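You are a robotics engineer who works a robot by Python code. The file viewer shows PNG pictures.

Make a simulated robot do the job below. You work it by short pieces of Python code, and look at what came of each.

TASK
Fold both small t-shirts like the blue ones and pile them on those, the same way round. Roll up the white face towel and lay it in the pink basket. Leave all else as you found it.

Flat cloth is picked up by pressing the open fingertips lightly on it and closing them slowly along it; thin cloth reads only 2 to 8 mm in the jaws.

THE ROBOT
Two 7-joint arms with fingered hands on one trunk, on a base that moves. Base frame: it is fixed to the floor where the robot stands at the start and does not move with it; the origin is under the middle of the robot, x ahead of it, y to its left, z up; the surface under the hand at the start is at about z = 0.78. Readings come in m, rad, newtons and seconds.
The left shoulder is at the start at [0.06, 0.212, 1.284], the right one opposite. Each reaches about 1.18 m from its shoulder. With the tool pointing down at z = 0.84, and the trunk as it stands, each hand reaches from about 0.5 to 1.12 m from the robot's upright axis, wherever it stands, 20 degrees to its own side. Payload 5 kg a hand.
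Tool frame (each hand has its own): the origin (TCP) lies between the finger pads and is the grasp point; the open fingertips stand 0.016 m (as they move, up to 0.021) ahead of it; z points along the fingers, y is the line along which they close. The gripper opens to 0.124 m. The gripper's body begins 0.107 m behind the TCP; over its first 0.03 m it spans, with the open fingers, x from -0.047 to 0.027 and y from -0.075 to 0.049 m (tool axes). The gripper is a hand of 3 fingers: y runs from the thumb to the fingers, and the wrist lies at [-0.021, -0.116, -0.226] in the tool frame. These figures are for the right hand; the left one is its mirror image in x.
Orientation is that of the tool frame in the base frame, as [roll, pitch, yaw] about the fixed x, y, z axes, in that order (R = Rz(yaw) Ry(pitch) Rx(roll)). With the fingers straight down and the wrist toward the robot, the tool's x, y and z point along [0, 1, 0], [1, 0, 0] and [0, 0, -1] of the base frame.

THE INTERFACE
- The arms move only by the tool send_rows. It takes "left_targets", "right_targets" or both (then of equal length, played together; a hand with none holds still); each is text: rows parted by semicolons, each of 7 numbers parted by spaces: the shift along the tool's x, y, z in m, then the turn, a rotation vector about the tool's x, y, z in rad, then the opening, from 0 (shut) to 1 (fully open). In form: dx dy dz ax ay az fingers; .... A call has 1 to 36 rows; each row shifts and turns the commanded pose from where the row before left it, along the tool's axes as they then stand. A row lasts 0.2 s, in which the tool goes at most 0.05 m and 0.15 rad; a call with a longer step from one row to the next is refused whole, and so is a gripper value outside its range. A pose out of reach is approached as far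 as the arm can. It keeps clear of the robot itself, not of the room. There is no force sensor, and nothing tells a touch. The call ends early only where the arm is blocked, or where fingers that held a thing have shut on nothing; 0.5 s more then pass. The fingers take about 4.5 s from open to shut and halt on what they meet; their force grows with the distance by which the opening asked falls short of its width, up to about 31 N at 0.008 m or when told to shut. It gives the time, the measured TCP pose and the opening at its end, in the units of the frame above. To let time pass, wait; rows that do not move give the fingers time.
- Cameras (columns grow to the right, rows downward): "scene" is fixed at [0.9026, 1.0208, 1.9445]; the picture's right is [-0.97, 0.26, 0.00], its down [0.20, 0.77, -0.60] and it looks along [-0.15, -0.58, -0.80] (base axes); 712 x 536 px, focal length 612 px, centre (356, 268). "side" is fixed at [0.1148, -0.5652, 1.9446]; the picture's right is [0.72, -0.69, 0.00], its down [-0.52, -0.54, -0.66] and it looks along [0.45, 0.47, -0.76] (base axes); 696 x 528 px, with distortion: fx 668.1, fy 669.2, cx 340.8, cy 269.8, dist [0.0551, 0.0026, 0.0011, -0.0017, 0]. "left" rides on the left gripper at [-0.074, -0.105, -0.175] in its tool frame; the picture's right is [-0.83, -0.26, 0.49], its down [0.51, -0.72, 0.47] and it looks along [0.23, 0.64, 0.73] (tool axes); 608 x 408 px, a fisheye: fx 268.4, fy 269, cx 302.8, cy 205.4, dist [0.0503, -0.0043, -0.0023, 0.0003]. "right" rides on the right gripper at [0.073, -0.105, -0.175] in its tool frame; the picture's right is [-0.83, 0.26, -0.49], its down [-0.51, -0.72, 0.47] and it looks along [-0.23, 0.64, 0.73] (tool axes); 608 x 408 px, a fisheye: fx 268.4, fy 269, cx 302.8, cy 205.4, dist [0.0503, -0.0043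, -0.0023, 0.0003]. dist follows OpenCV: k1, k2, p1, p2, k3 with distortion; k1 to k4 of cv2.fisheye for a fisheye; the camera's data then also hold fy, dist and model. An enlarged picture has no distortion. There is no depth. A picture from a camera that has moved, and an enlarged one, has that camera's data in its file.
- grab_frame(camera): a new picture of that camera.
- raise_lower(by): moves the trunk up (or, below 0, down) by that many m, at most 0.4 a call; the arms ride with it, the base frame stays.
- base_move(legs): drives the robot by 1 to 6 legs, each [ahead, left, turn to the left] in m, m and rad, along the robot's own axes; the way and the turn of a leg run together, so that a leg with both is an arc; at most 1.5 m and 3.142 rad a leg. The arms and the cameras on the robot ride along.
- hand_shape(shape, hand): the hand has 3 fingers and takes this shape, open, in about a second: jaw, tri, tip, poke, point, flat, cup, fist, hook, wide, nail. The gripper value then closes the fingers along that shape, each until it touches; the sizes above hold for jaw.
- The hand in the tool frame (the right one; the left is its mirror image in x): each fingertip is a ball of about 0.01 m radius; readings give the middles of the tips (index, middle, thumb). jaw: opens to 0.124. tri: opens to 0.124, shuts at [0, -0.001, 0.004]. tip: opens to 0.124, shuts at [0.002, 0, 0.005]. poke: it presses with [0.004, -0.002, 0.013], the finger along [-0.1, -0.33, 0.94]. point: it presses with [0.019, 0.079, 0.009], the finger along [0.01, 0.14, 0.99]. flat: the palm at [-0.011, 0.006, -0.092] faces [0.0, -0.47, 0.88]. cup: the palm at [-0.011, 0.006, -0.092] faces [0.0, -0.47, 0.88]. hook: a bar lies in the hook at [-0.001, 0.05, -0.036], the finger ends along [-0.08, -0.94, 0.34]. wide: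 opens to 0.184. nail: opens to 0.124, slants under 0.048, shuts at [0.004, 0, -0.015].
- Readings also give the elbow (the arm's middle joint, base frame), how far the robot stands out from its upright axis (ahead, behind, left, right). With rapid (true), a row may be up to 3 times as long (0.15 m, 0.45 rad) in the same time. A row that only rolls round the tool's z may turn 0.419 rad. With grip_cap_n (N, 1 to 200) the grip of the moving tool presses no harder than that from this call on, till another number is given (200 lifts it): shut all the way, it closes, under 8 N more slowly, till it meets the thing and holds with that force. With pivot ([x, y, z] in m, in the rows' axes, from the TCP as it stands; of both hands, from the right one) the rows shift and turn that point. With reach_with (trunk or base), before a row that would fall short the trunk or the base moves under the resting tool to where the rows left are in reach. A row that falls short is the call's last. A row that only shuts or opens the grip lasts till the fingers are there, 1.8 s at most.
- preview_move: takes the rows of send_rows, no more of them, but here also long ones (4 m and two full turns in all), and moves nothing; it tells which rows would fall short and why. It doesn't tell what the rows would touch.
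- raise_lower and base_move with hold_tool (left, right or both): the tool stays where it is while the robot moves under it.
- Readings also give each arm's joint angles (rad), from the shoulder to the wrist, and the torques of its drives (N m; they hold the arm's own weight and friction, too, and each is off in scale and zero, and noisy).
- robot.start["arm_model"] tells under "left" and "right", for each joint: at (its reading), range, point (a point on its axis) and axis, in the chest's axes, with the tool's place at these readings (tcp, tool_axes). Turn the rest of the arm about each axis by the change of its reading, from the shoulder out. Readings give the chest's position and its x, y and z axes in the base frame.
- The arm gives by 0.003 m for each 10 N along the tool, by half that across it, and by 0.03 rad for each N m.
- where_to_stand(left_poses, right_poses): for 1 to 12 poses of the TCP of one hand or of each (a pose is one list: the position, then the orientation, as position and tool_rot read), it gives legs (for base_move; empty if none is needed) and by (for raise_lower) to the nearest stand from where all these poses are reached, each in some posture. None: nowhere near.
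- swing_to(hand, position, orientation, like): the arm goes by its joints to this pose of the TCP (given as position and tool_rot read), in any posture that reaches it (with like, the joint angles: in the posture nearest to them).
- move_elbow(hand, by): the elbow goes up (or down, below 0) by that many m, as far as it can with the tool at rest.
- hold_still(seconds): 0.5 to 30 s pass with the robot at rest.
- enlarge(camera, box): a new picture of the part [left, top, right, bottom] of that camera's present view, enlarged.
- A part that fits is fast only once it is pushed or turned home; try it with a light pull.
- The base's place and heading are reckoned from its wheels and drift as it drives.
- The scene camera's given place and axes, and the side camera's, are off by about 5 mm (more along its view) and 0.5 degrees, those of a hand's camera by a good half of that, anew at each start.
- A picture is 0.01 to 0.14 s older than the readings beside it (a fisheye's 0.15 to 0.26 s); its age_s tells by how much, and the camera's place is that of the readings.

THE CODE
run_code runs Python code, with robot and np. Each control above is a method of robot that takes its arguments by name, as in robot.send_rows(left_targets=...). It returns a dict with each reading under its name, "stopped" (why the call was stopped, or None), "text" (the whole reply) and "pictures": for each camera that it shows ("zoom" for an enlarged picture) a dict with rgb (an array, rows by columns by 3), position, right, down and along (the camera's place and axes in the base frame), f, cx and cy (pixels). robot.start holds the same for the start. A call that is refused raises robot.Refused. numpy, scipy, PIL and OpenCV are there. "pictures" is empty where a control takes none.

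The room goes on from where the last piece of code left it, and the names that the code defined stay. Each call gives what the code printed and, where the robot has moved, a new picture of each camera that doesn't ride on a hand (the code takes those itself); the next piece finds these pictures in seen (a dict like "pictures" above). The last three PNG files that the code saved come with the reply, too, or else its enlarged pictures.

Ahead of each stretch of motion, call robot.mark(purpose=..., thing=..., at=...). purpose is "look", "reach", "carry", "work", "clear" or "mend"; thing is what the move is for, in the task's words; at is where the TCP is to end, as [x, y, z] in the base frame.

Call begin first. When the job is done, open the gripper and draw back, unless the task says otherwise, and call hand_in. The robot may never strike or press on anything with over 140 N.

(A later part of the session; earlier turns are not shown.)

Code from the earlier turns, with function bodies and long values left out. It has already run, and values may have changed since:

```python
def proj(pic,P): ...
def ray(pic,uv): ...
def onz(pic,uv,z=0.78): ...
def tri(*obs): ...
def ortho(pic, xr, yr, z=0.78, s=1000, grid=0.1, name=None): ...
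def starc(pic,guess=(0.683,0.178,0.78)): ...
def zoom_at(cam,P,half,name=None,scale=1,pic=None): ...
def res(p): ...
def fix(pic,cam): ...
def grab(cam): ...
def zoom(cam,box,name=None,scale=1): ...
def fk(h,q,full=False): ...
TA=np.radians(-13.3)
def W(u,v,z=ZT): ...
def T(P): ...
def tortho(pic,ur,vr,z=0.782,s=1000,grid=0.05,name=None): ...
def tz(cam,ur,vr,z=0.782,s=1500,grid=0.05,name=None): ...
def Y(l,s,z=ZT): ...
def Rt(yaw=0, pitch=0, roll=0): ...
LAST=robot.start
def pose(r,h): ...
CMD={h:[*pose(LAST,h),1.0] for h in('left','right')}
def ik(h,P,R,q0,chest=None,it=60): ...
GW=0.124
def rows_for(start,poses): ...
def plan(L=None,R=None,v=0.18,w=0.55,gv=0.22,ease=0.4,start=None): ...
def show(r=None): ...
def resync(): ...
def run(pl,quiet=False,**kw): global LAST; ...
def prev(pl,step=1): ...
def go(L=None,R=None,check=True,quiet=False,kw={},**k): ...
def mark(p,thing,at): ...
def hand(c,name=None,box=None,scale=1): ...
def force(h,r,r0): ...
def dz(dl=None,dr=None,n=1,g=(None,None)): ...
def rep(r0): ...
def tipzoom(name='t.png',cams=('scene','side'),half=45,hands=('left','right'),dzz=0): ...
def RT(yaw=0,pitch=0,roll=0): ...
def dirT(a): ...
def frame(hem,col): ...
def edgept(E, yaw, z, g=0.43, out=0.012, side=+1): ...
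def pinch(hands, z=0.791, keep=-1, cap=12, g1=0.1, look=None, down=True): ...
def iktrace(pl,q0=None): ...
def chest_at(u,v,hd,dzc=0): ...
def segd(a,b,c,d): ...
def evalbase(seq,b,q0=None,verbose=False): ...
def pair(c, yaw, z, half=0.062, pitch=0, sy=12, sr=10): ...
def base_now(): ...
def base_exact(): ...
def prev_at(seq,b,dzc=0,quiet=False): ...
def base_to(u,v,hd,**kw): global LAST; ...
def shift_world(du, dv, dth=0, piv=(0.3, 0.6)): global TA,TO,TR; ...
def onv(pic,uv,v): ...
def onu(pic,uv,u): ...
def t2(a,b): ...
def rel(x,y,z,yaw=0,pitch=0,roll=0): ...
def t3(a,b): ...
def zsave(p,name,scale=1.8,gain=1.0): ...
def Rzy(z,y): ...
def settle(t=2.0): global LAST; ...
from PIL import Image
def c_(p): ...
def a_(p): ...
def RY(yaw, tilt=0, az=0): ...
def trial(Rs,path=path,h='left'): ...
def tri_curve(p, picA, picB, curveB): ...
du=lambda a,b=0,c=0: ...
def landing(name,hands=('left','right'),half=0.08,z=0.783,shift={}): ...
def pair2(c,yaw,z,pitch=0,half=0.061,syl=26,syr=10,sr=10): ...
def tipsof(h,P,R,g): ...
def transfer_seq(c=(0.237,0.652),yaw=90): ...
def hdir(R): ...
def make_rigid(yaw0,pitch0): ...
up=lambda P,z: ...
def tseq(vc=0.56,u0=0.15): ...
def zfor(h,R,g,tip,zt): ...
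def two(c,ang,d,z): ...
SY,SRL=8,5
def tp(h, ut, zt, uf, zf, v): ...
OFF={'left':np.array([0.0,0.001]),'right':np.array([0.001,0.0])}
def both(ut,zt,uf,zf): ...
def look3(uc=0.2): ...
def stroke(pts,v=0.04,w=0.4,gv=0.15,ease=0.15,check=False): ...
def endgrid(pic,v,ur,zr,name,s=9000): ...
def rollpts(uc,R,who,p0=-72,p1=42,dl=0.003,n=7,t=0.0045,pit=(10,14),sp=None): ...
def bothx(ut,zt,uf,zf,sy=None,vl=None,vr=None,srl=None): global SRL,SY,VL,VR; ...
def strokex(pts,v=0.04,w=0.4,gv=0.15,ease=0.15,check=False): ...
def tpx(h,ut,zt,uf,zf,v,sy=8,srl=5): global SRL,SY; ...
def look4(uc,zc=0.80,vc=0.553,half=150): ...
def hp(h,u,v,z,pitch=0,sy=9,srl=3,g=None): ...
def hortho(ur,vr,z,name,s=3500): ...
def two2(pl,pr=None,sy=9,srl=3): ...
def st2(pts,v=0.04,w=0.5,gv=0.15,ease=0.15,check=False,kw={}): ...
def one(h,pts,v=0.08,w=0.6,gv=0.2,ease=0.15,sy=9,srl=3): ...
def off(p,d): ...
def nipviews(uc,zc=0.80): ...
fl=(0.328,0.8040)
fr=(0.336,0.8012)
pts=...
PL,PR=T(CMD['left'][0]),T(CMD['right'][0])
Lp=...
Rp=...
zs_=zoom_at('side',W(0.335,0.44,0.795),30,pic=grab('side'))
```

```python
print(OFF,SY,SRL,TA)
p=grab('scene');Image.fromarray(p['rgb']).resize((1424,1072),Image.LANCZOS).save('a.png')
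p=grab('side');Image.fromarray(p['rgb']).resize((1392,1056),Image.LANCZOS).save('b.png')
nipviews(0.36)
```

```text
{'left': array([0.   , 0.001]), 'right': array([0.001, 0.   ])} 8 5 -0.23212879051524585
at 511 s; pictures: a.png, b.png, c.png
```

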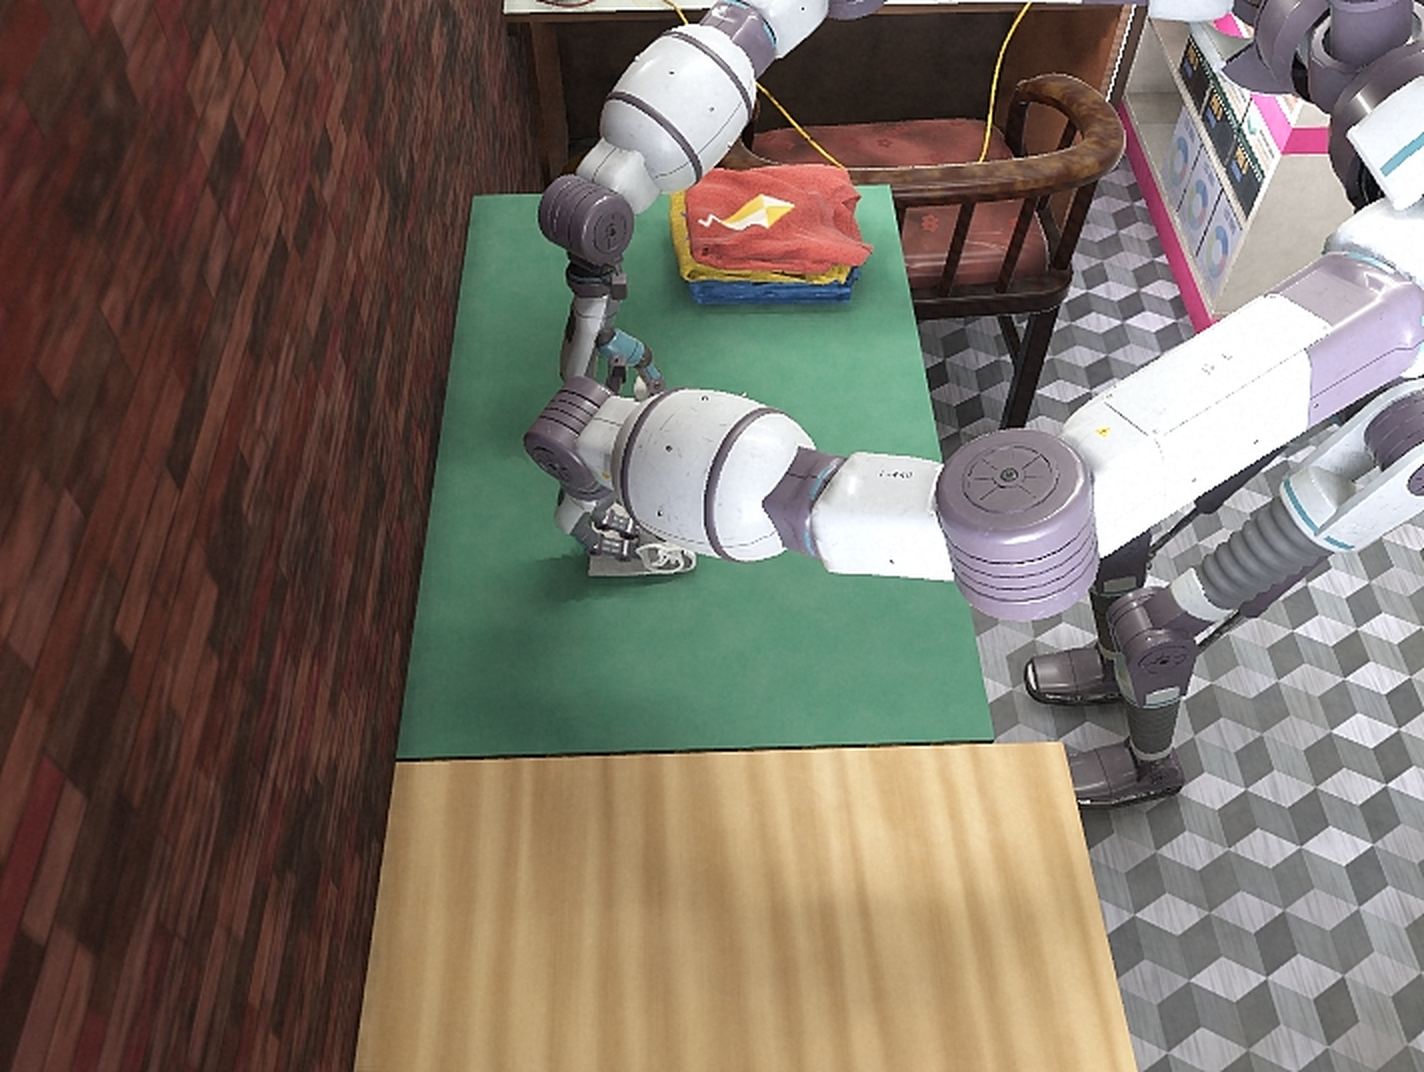

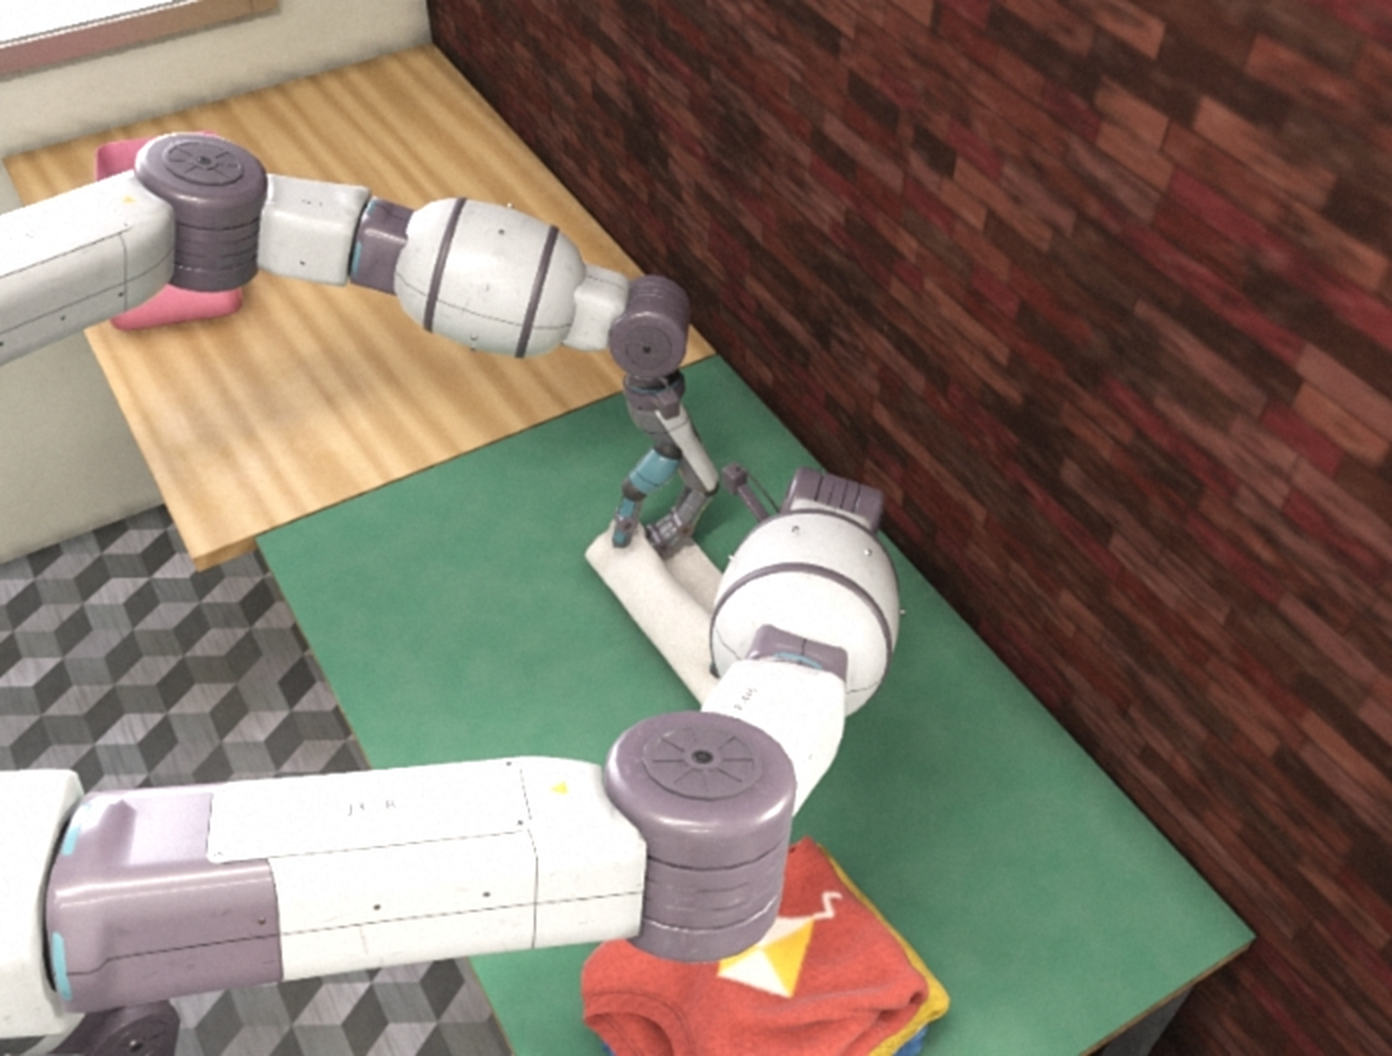

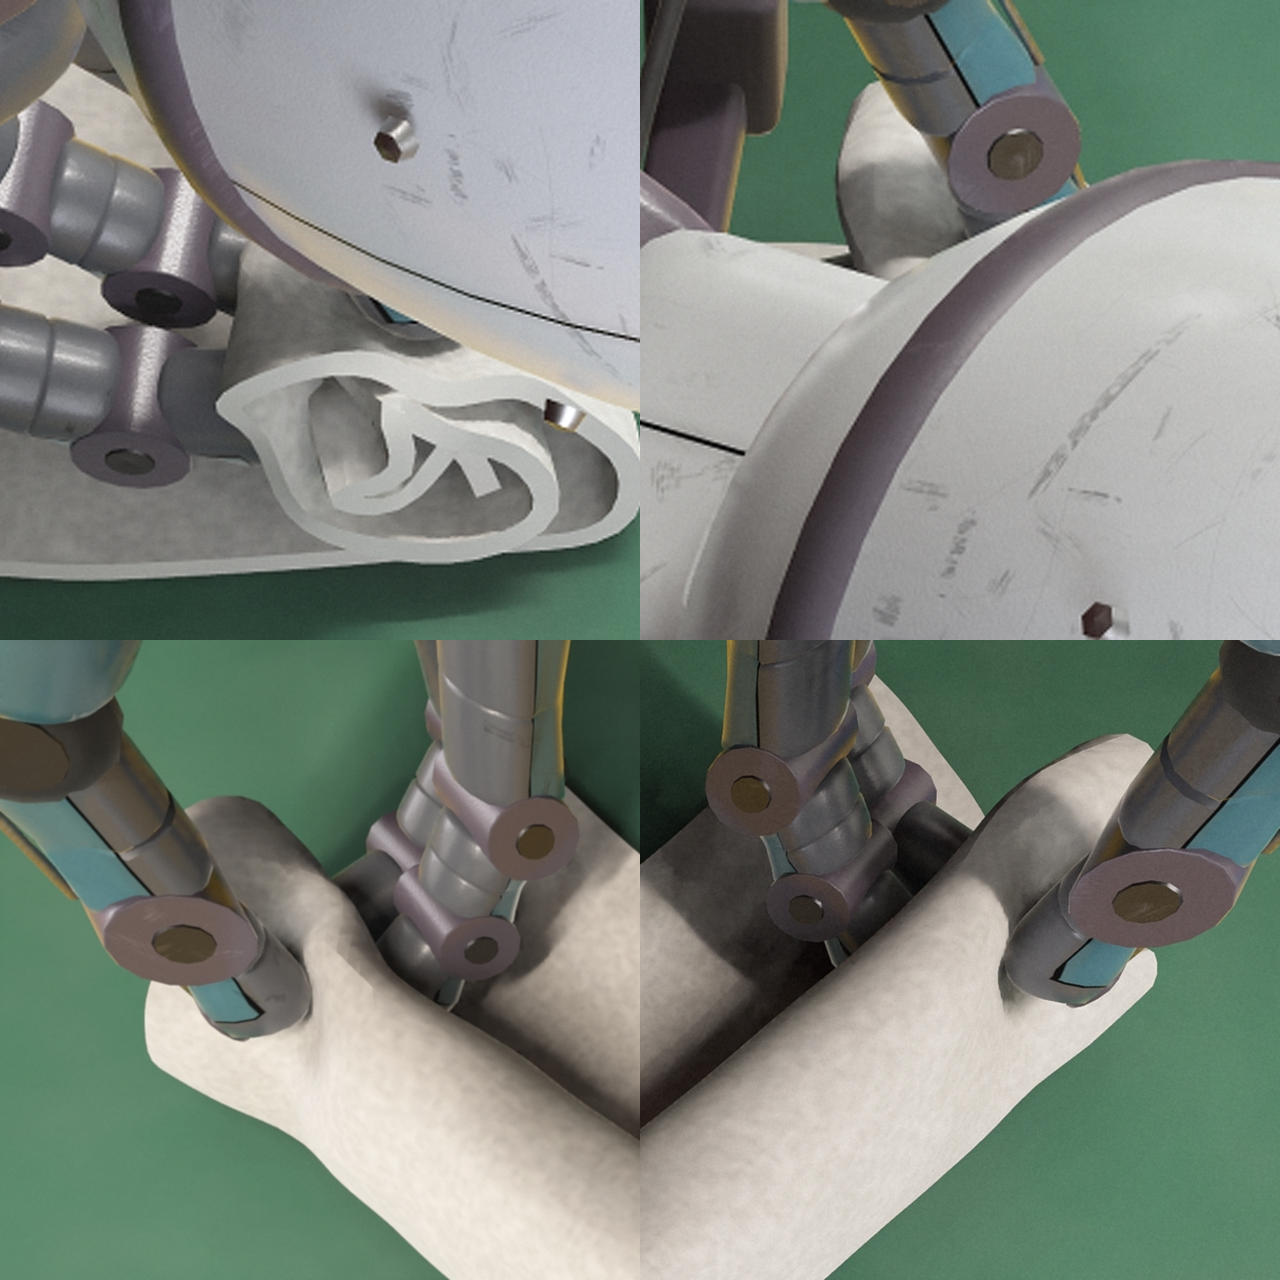

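```python
z=zoom_at('scene',W(0.37,0.70,0.80),48,pic=grab('scene'));endgrid(z,0.70,(0.29,0.46),(0.76,0.85),'a.png')
hortho((0.28,0.48),(0.38,0.74),0.783,'b.png')
for h in CMD: print(h,tipsof(h,*CMD[h][:2],LAST[h+'_grip_width']/GW).round(3))
```

```text
left [[0.371 0.651 0.804]
 [0.374 0.674 0.8  ]
 [0.347 0.666 0.825]]
right [[0.372 0.468 0.801]
 [0.375 0.444 0.797]
 [0.344 0.451 0.825]]
at 511 s; pictures: a.png, b.png
```

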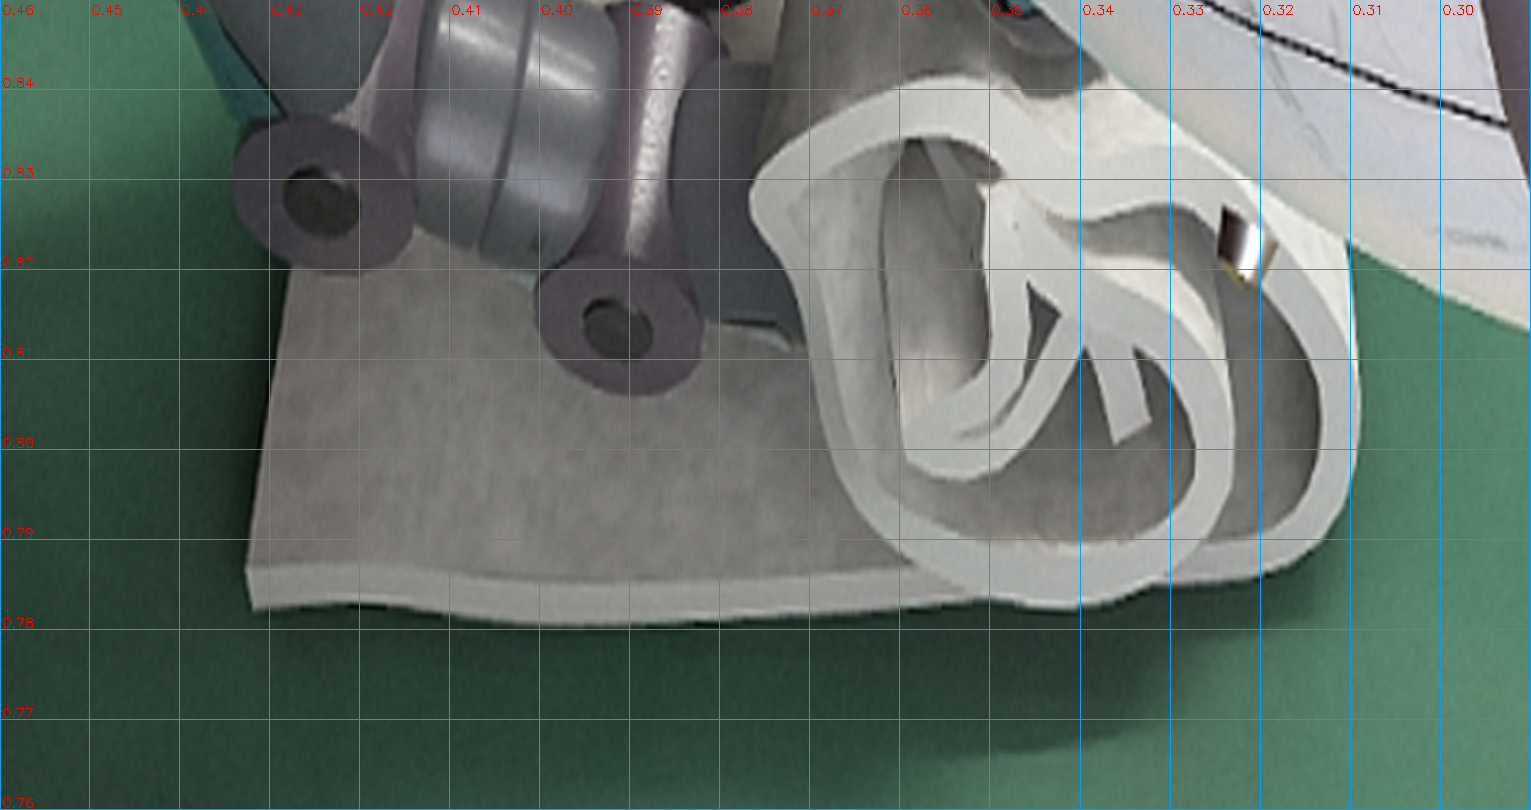

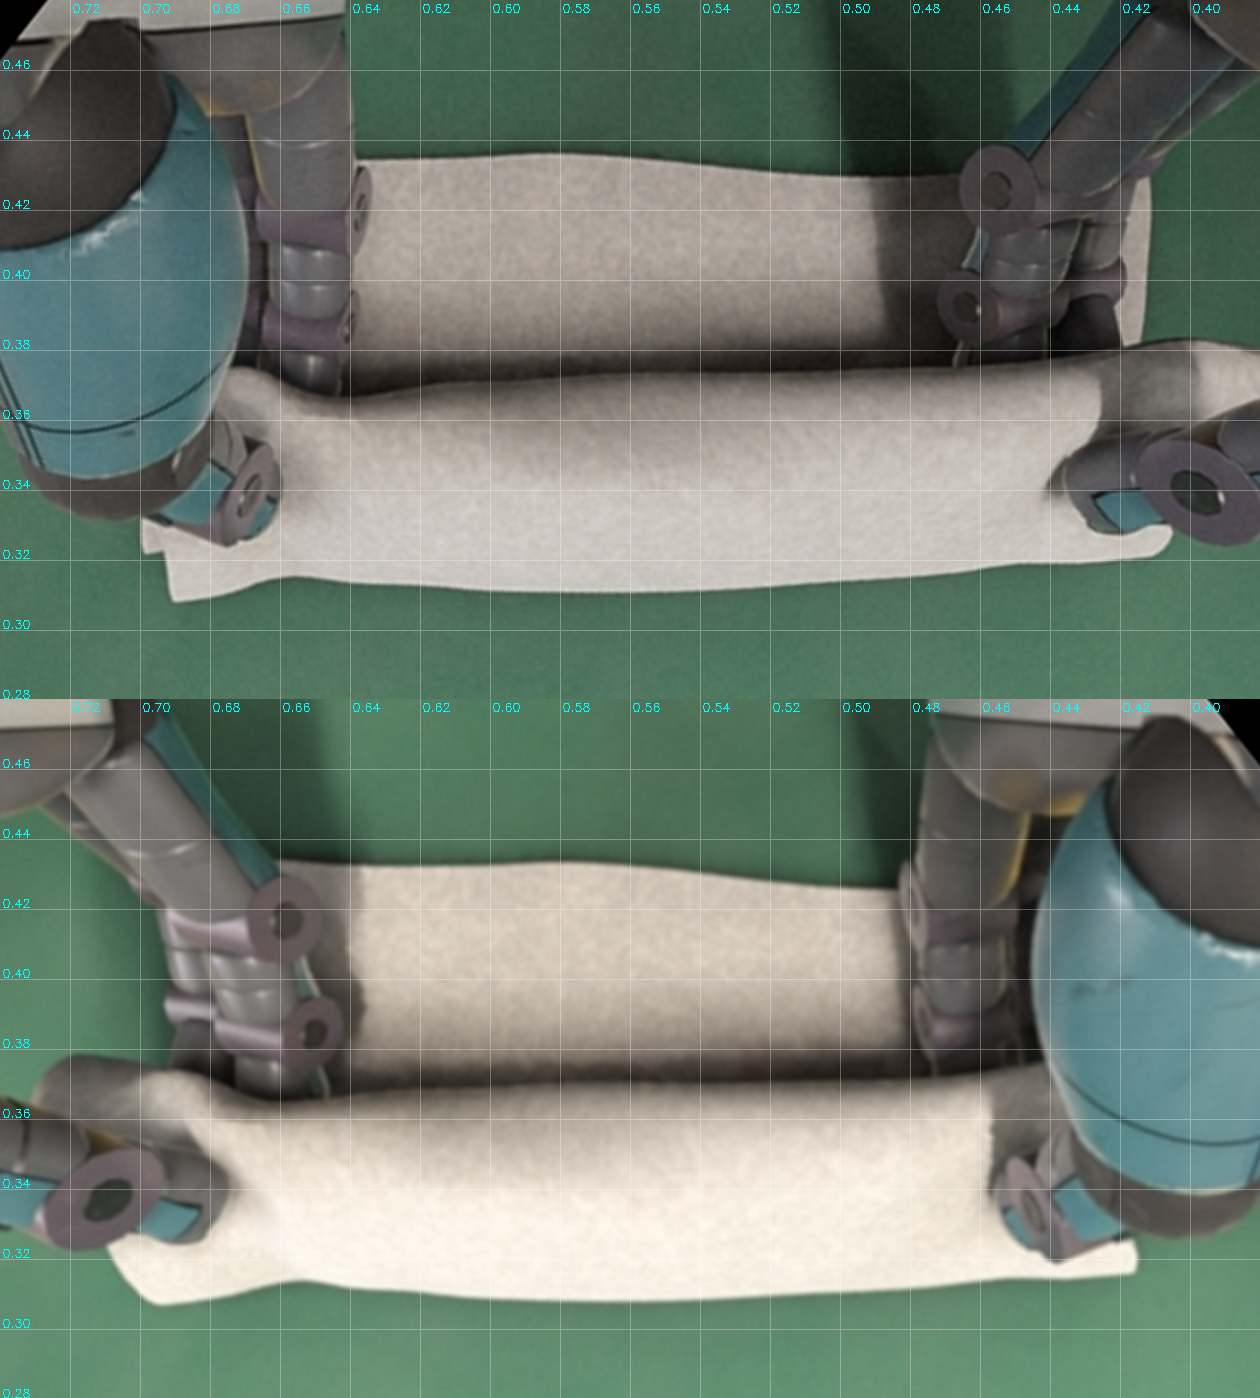

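```python
mark('work','roll up the white face towel',W(0.39,0.56,0.825))
st2([(0.351,0.824,0.385,0.802),(0.361,0.820,0.408,0.806),(0.368,0.818,0.412,0.826)],v=0.05,w=0.5,gv=0.15)
rep(LAST)
z=zoom_at('scene',W(0.37,0.70,0.80),48,pic=grab('scene'));endgrid(z,0.70,(0.29,0.46),(0.76,0.85),'a.png')
hortho((0.28,0.48),(0.38,0.74),0.795,'b.png');nipviews(0.375)
```

```text
left cmd 0.8272 z 0.8255 tips [0.8244 0.8252 0.8177] w 0.0254 F [0. 0. 0.] [0. 0. 0. 0. 0. 0. 0.]
right cmd 0.8262 z 0.8266 tips [0.8271 0.8263 0.8197] w 0.0208 F [0. 0. 0.] [0. 0. 0. 0. 0. 0. 0.]
at 514 s; pictures: scene, side, a.png, b.png, c.png
```

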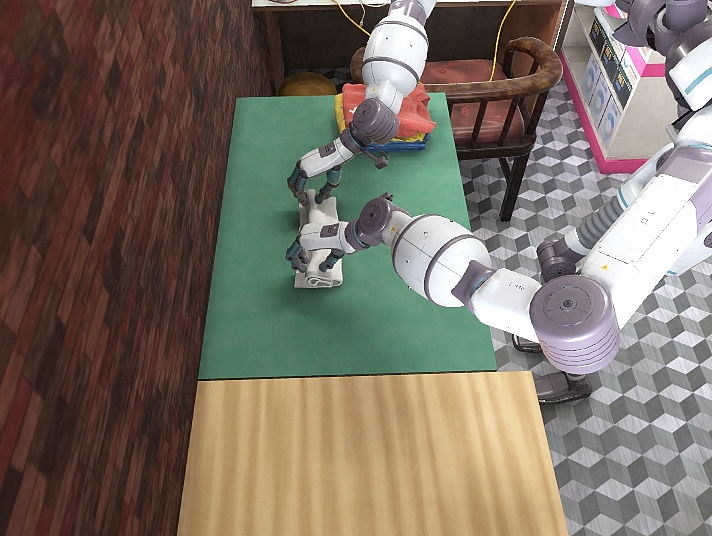

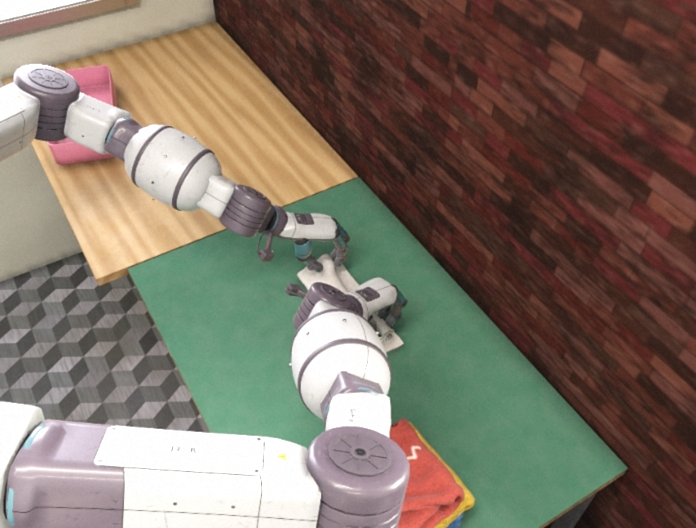

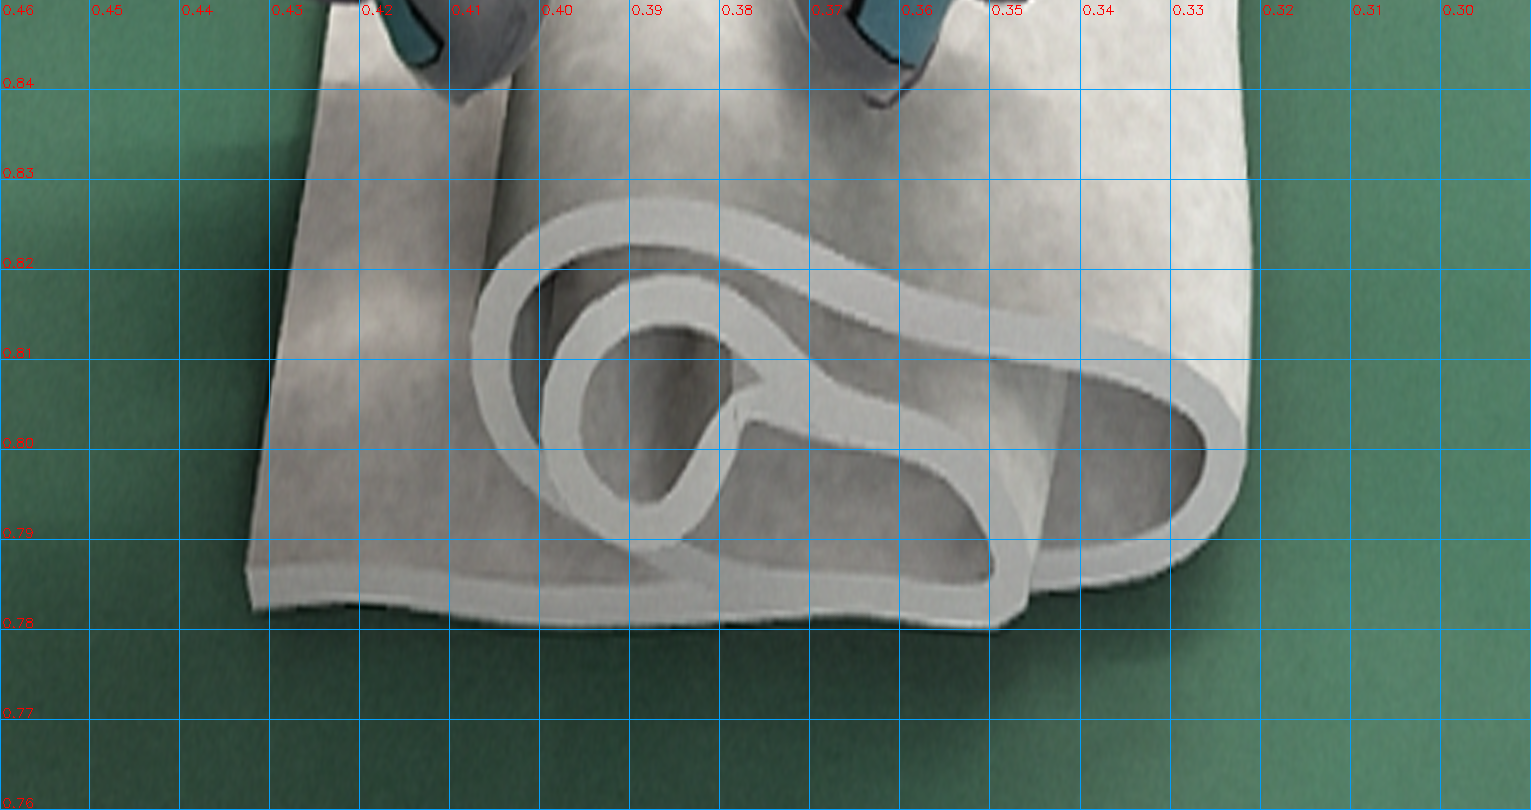

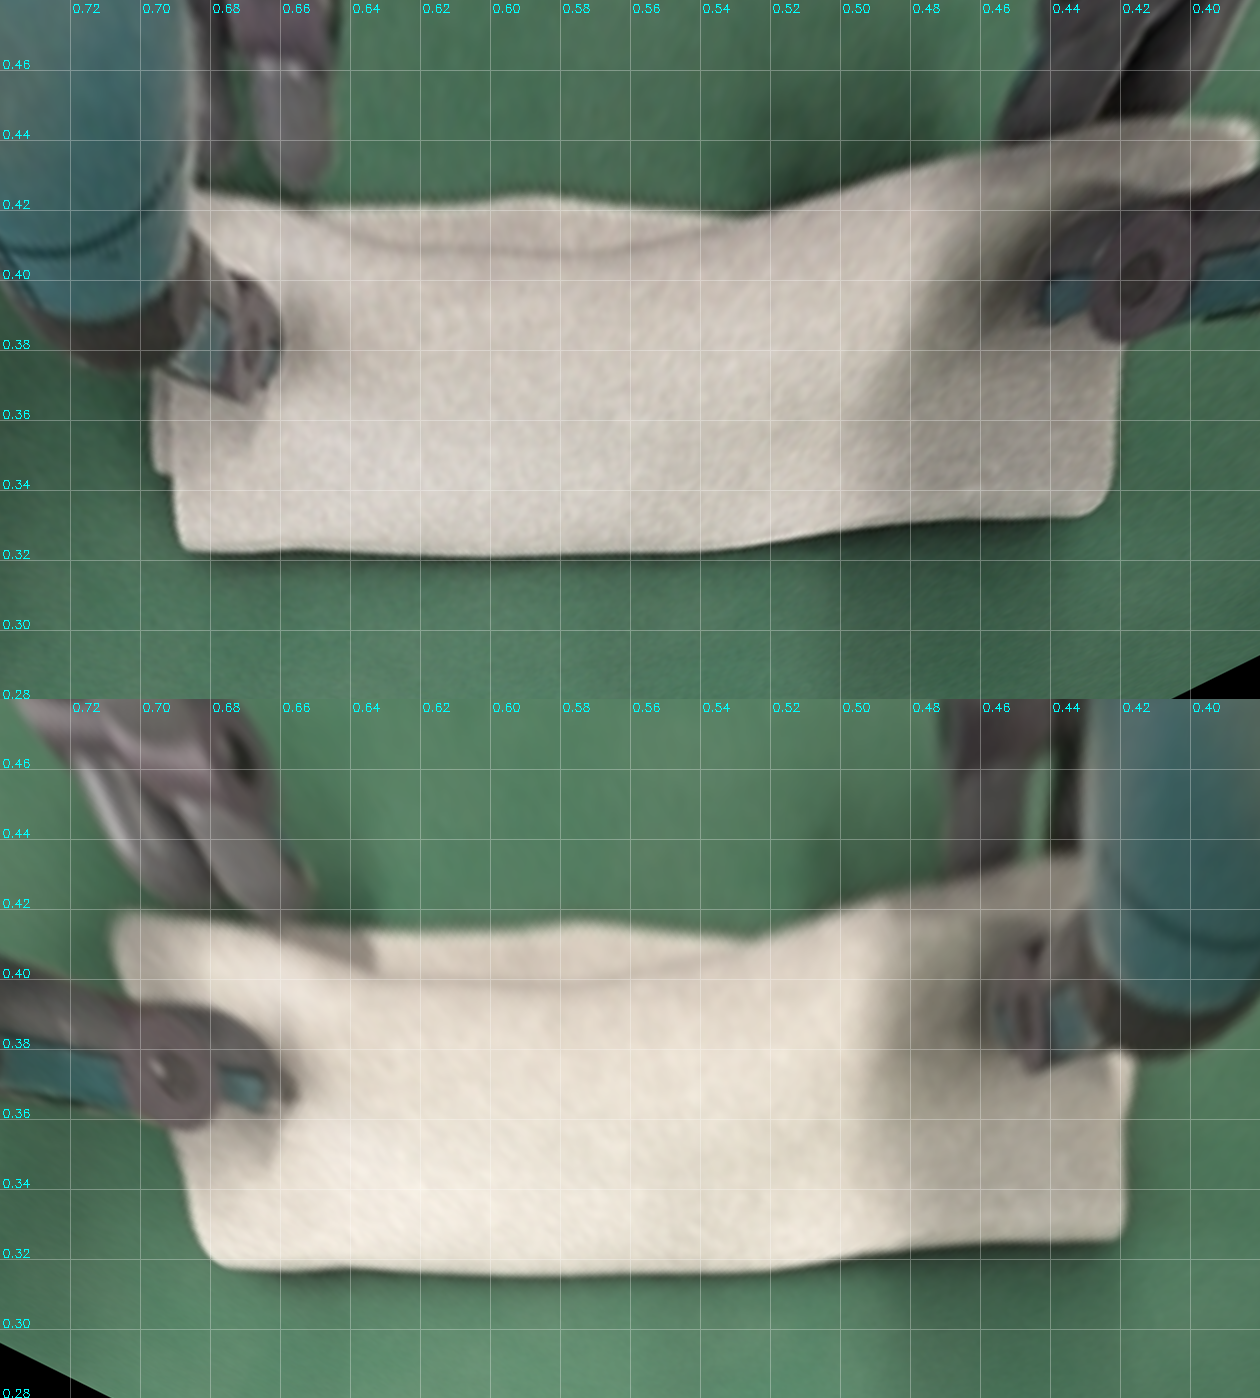

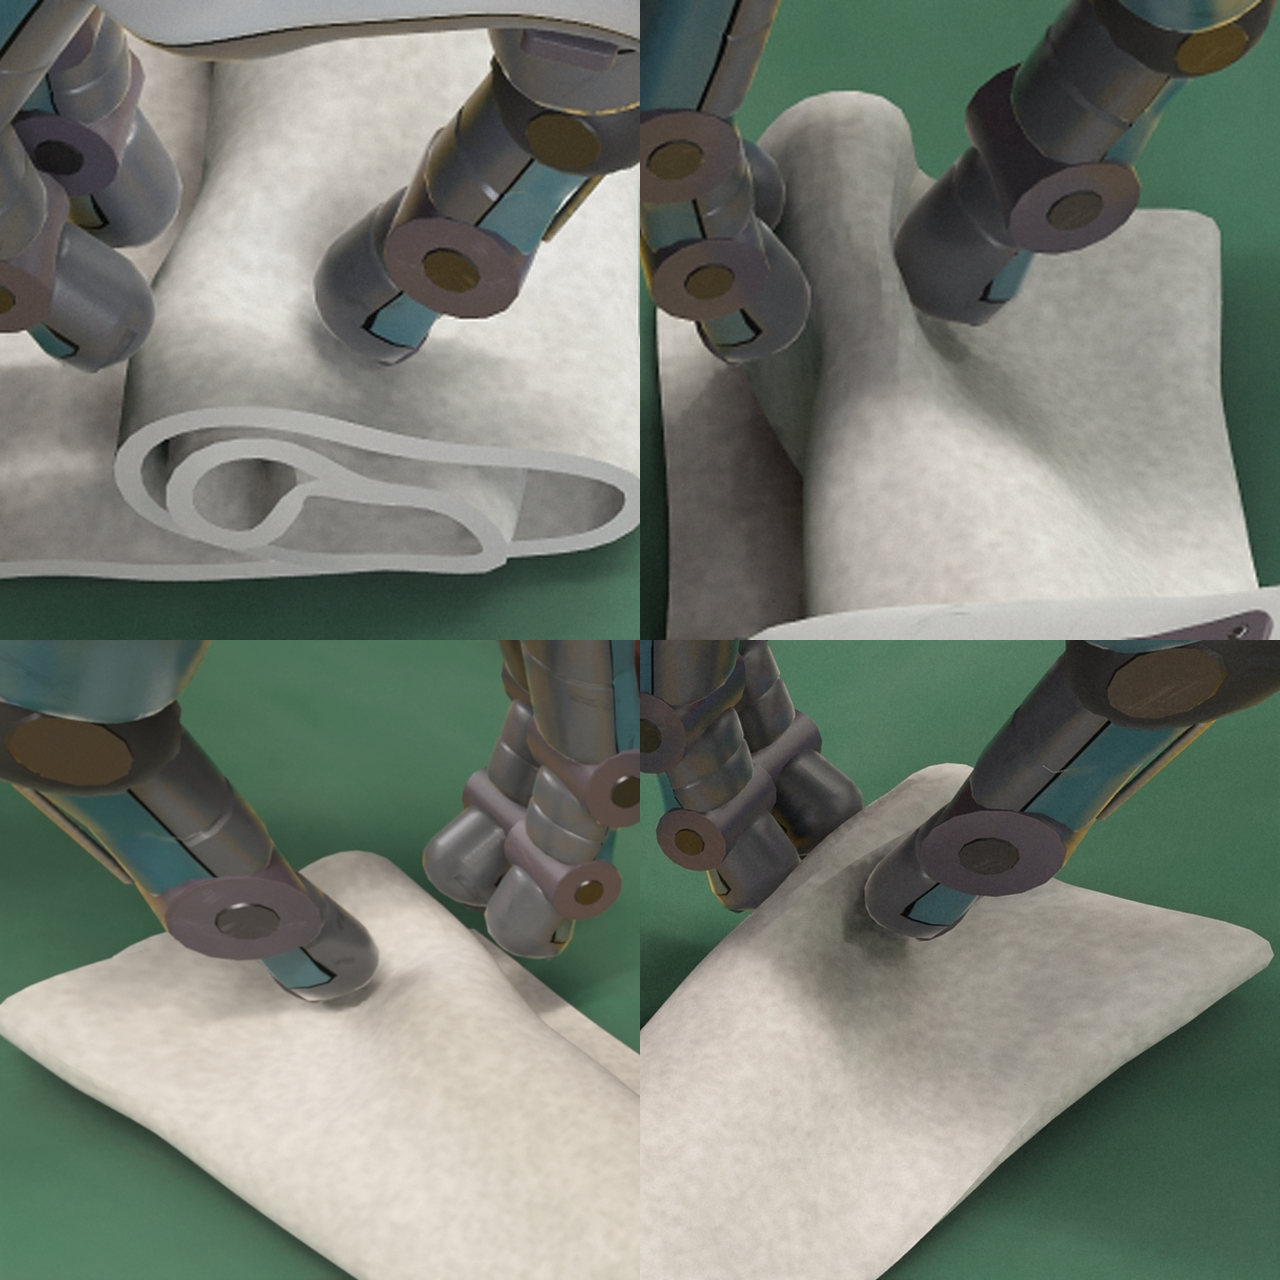

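```python
st2([((0.369,0.818,0.412,0.834),(0.372,0.817,0.432,0.826)),((0.369,0.818,0.400,0.836),(0.374,0.816,0.424,0.842))],v=0.05,w=0.5,gv=0.15)
rep(LAST)
z=zoom_at('scene',W(0.38,0.70,0.80),48,pic=grab('scene'));endgrid(z,0.70,(0.30,0.47),(0.76,0.85),'a.png')
hortho((0.28,0.48),(0.38,0.74),0.80,'b.png');nipviews(0.38)
```

```text
left cmd 0.8316 z 0.8311 tips [0.8354 0.8379 0.8194] w 0.017 F [0. 0. 0.] [0. 0. 0. 0. 0. 0. 0.]
right cmd 0.8328 z 0.8333 tips [0.8414 0.8429 0.816 ] w 0.0354 F [0. 0. 0.] [0. 0. 0. 0. 0. 0. 0.]
at 516 s; pictures: scene, side, a.png, b.png, c.png
```

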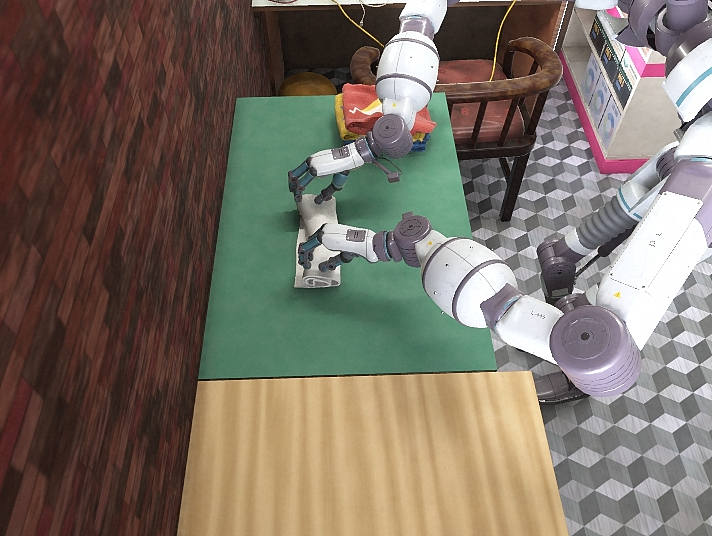

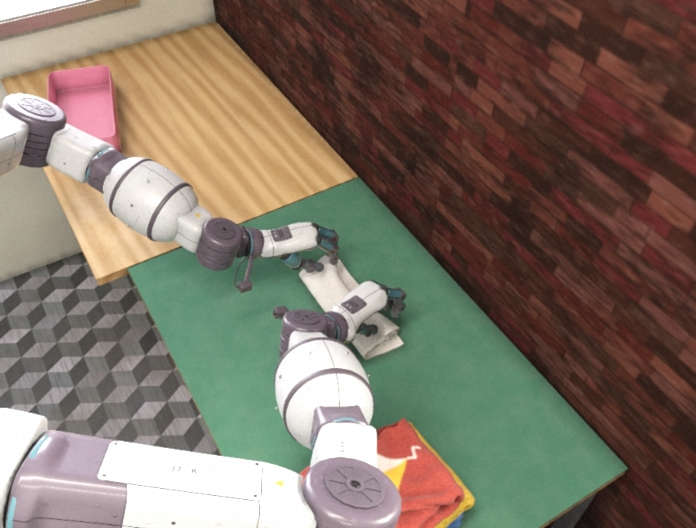

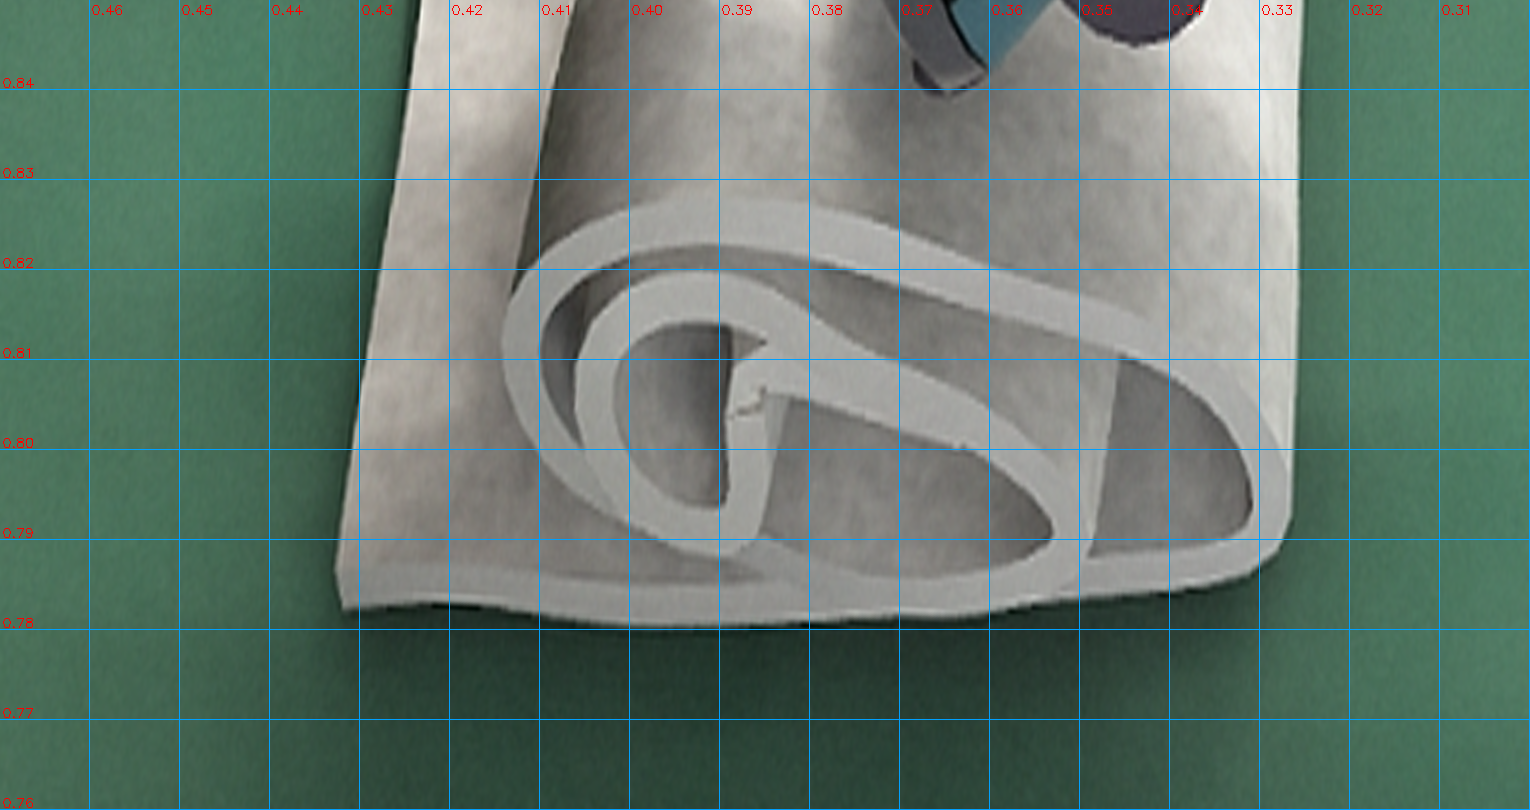

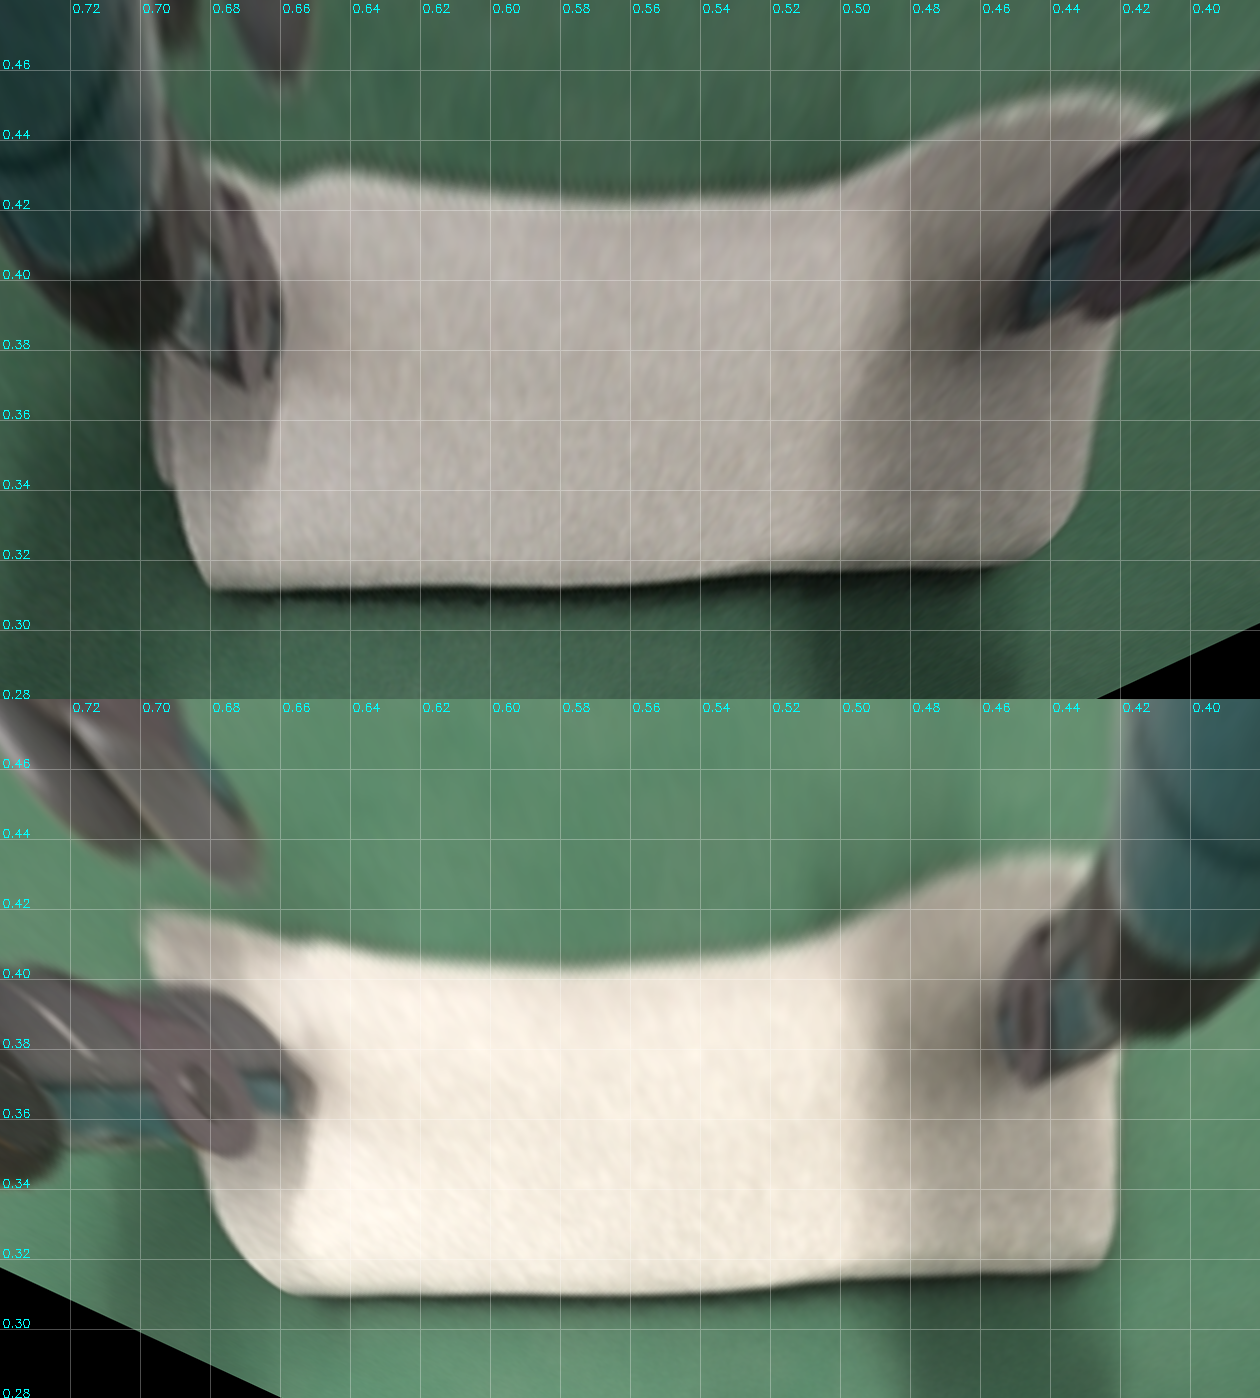

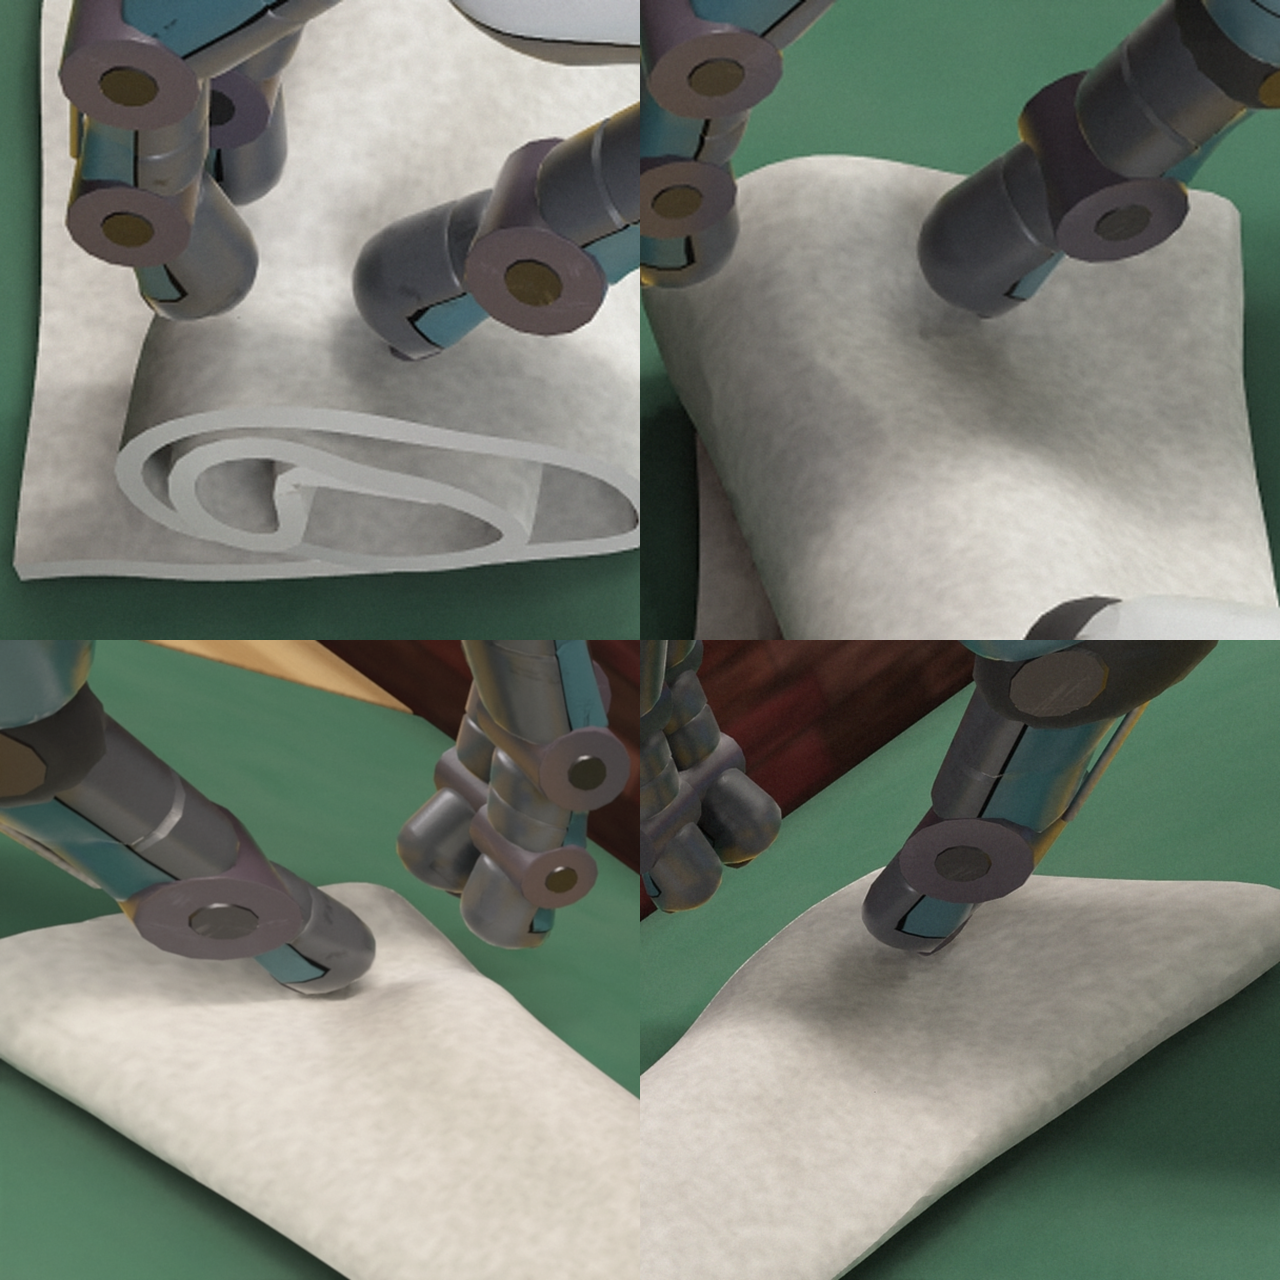

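```python
z=zoom_at('side',W(0.38,0.43,0.80),45,pic=grab('side'));zsave(z,'a.png',1.6);endgrid(z,0.415,(0.30,0.47),(0.76,0.85),'b.png')
z=zoom_at('scene',W(0.38,0.55,0.80),70,pic=grab('scene'));zsave(z,'c.png',1.8)
```

```text
at 516 s; pictures: a.png, b.png, c.png
```

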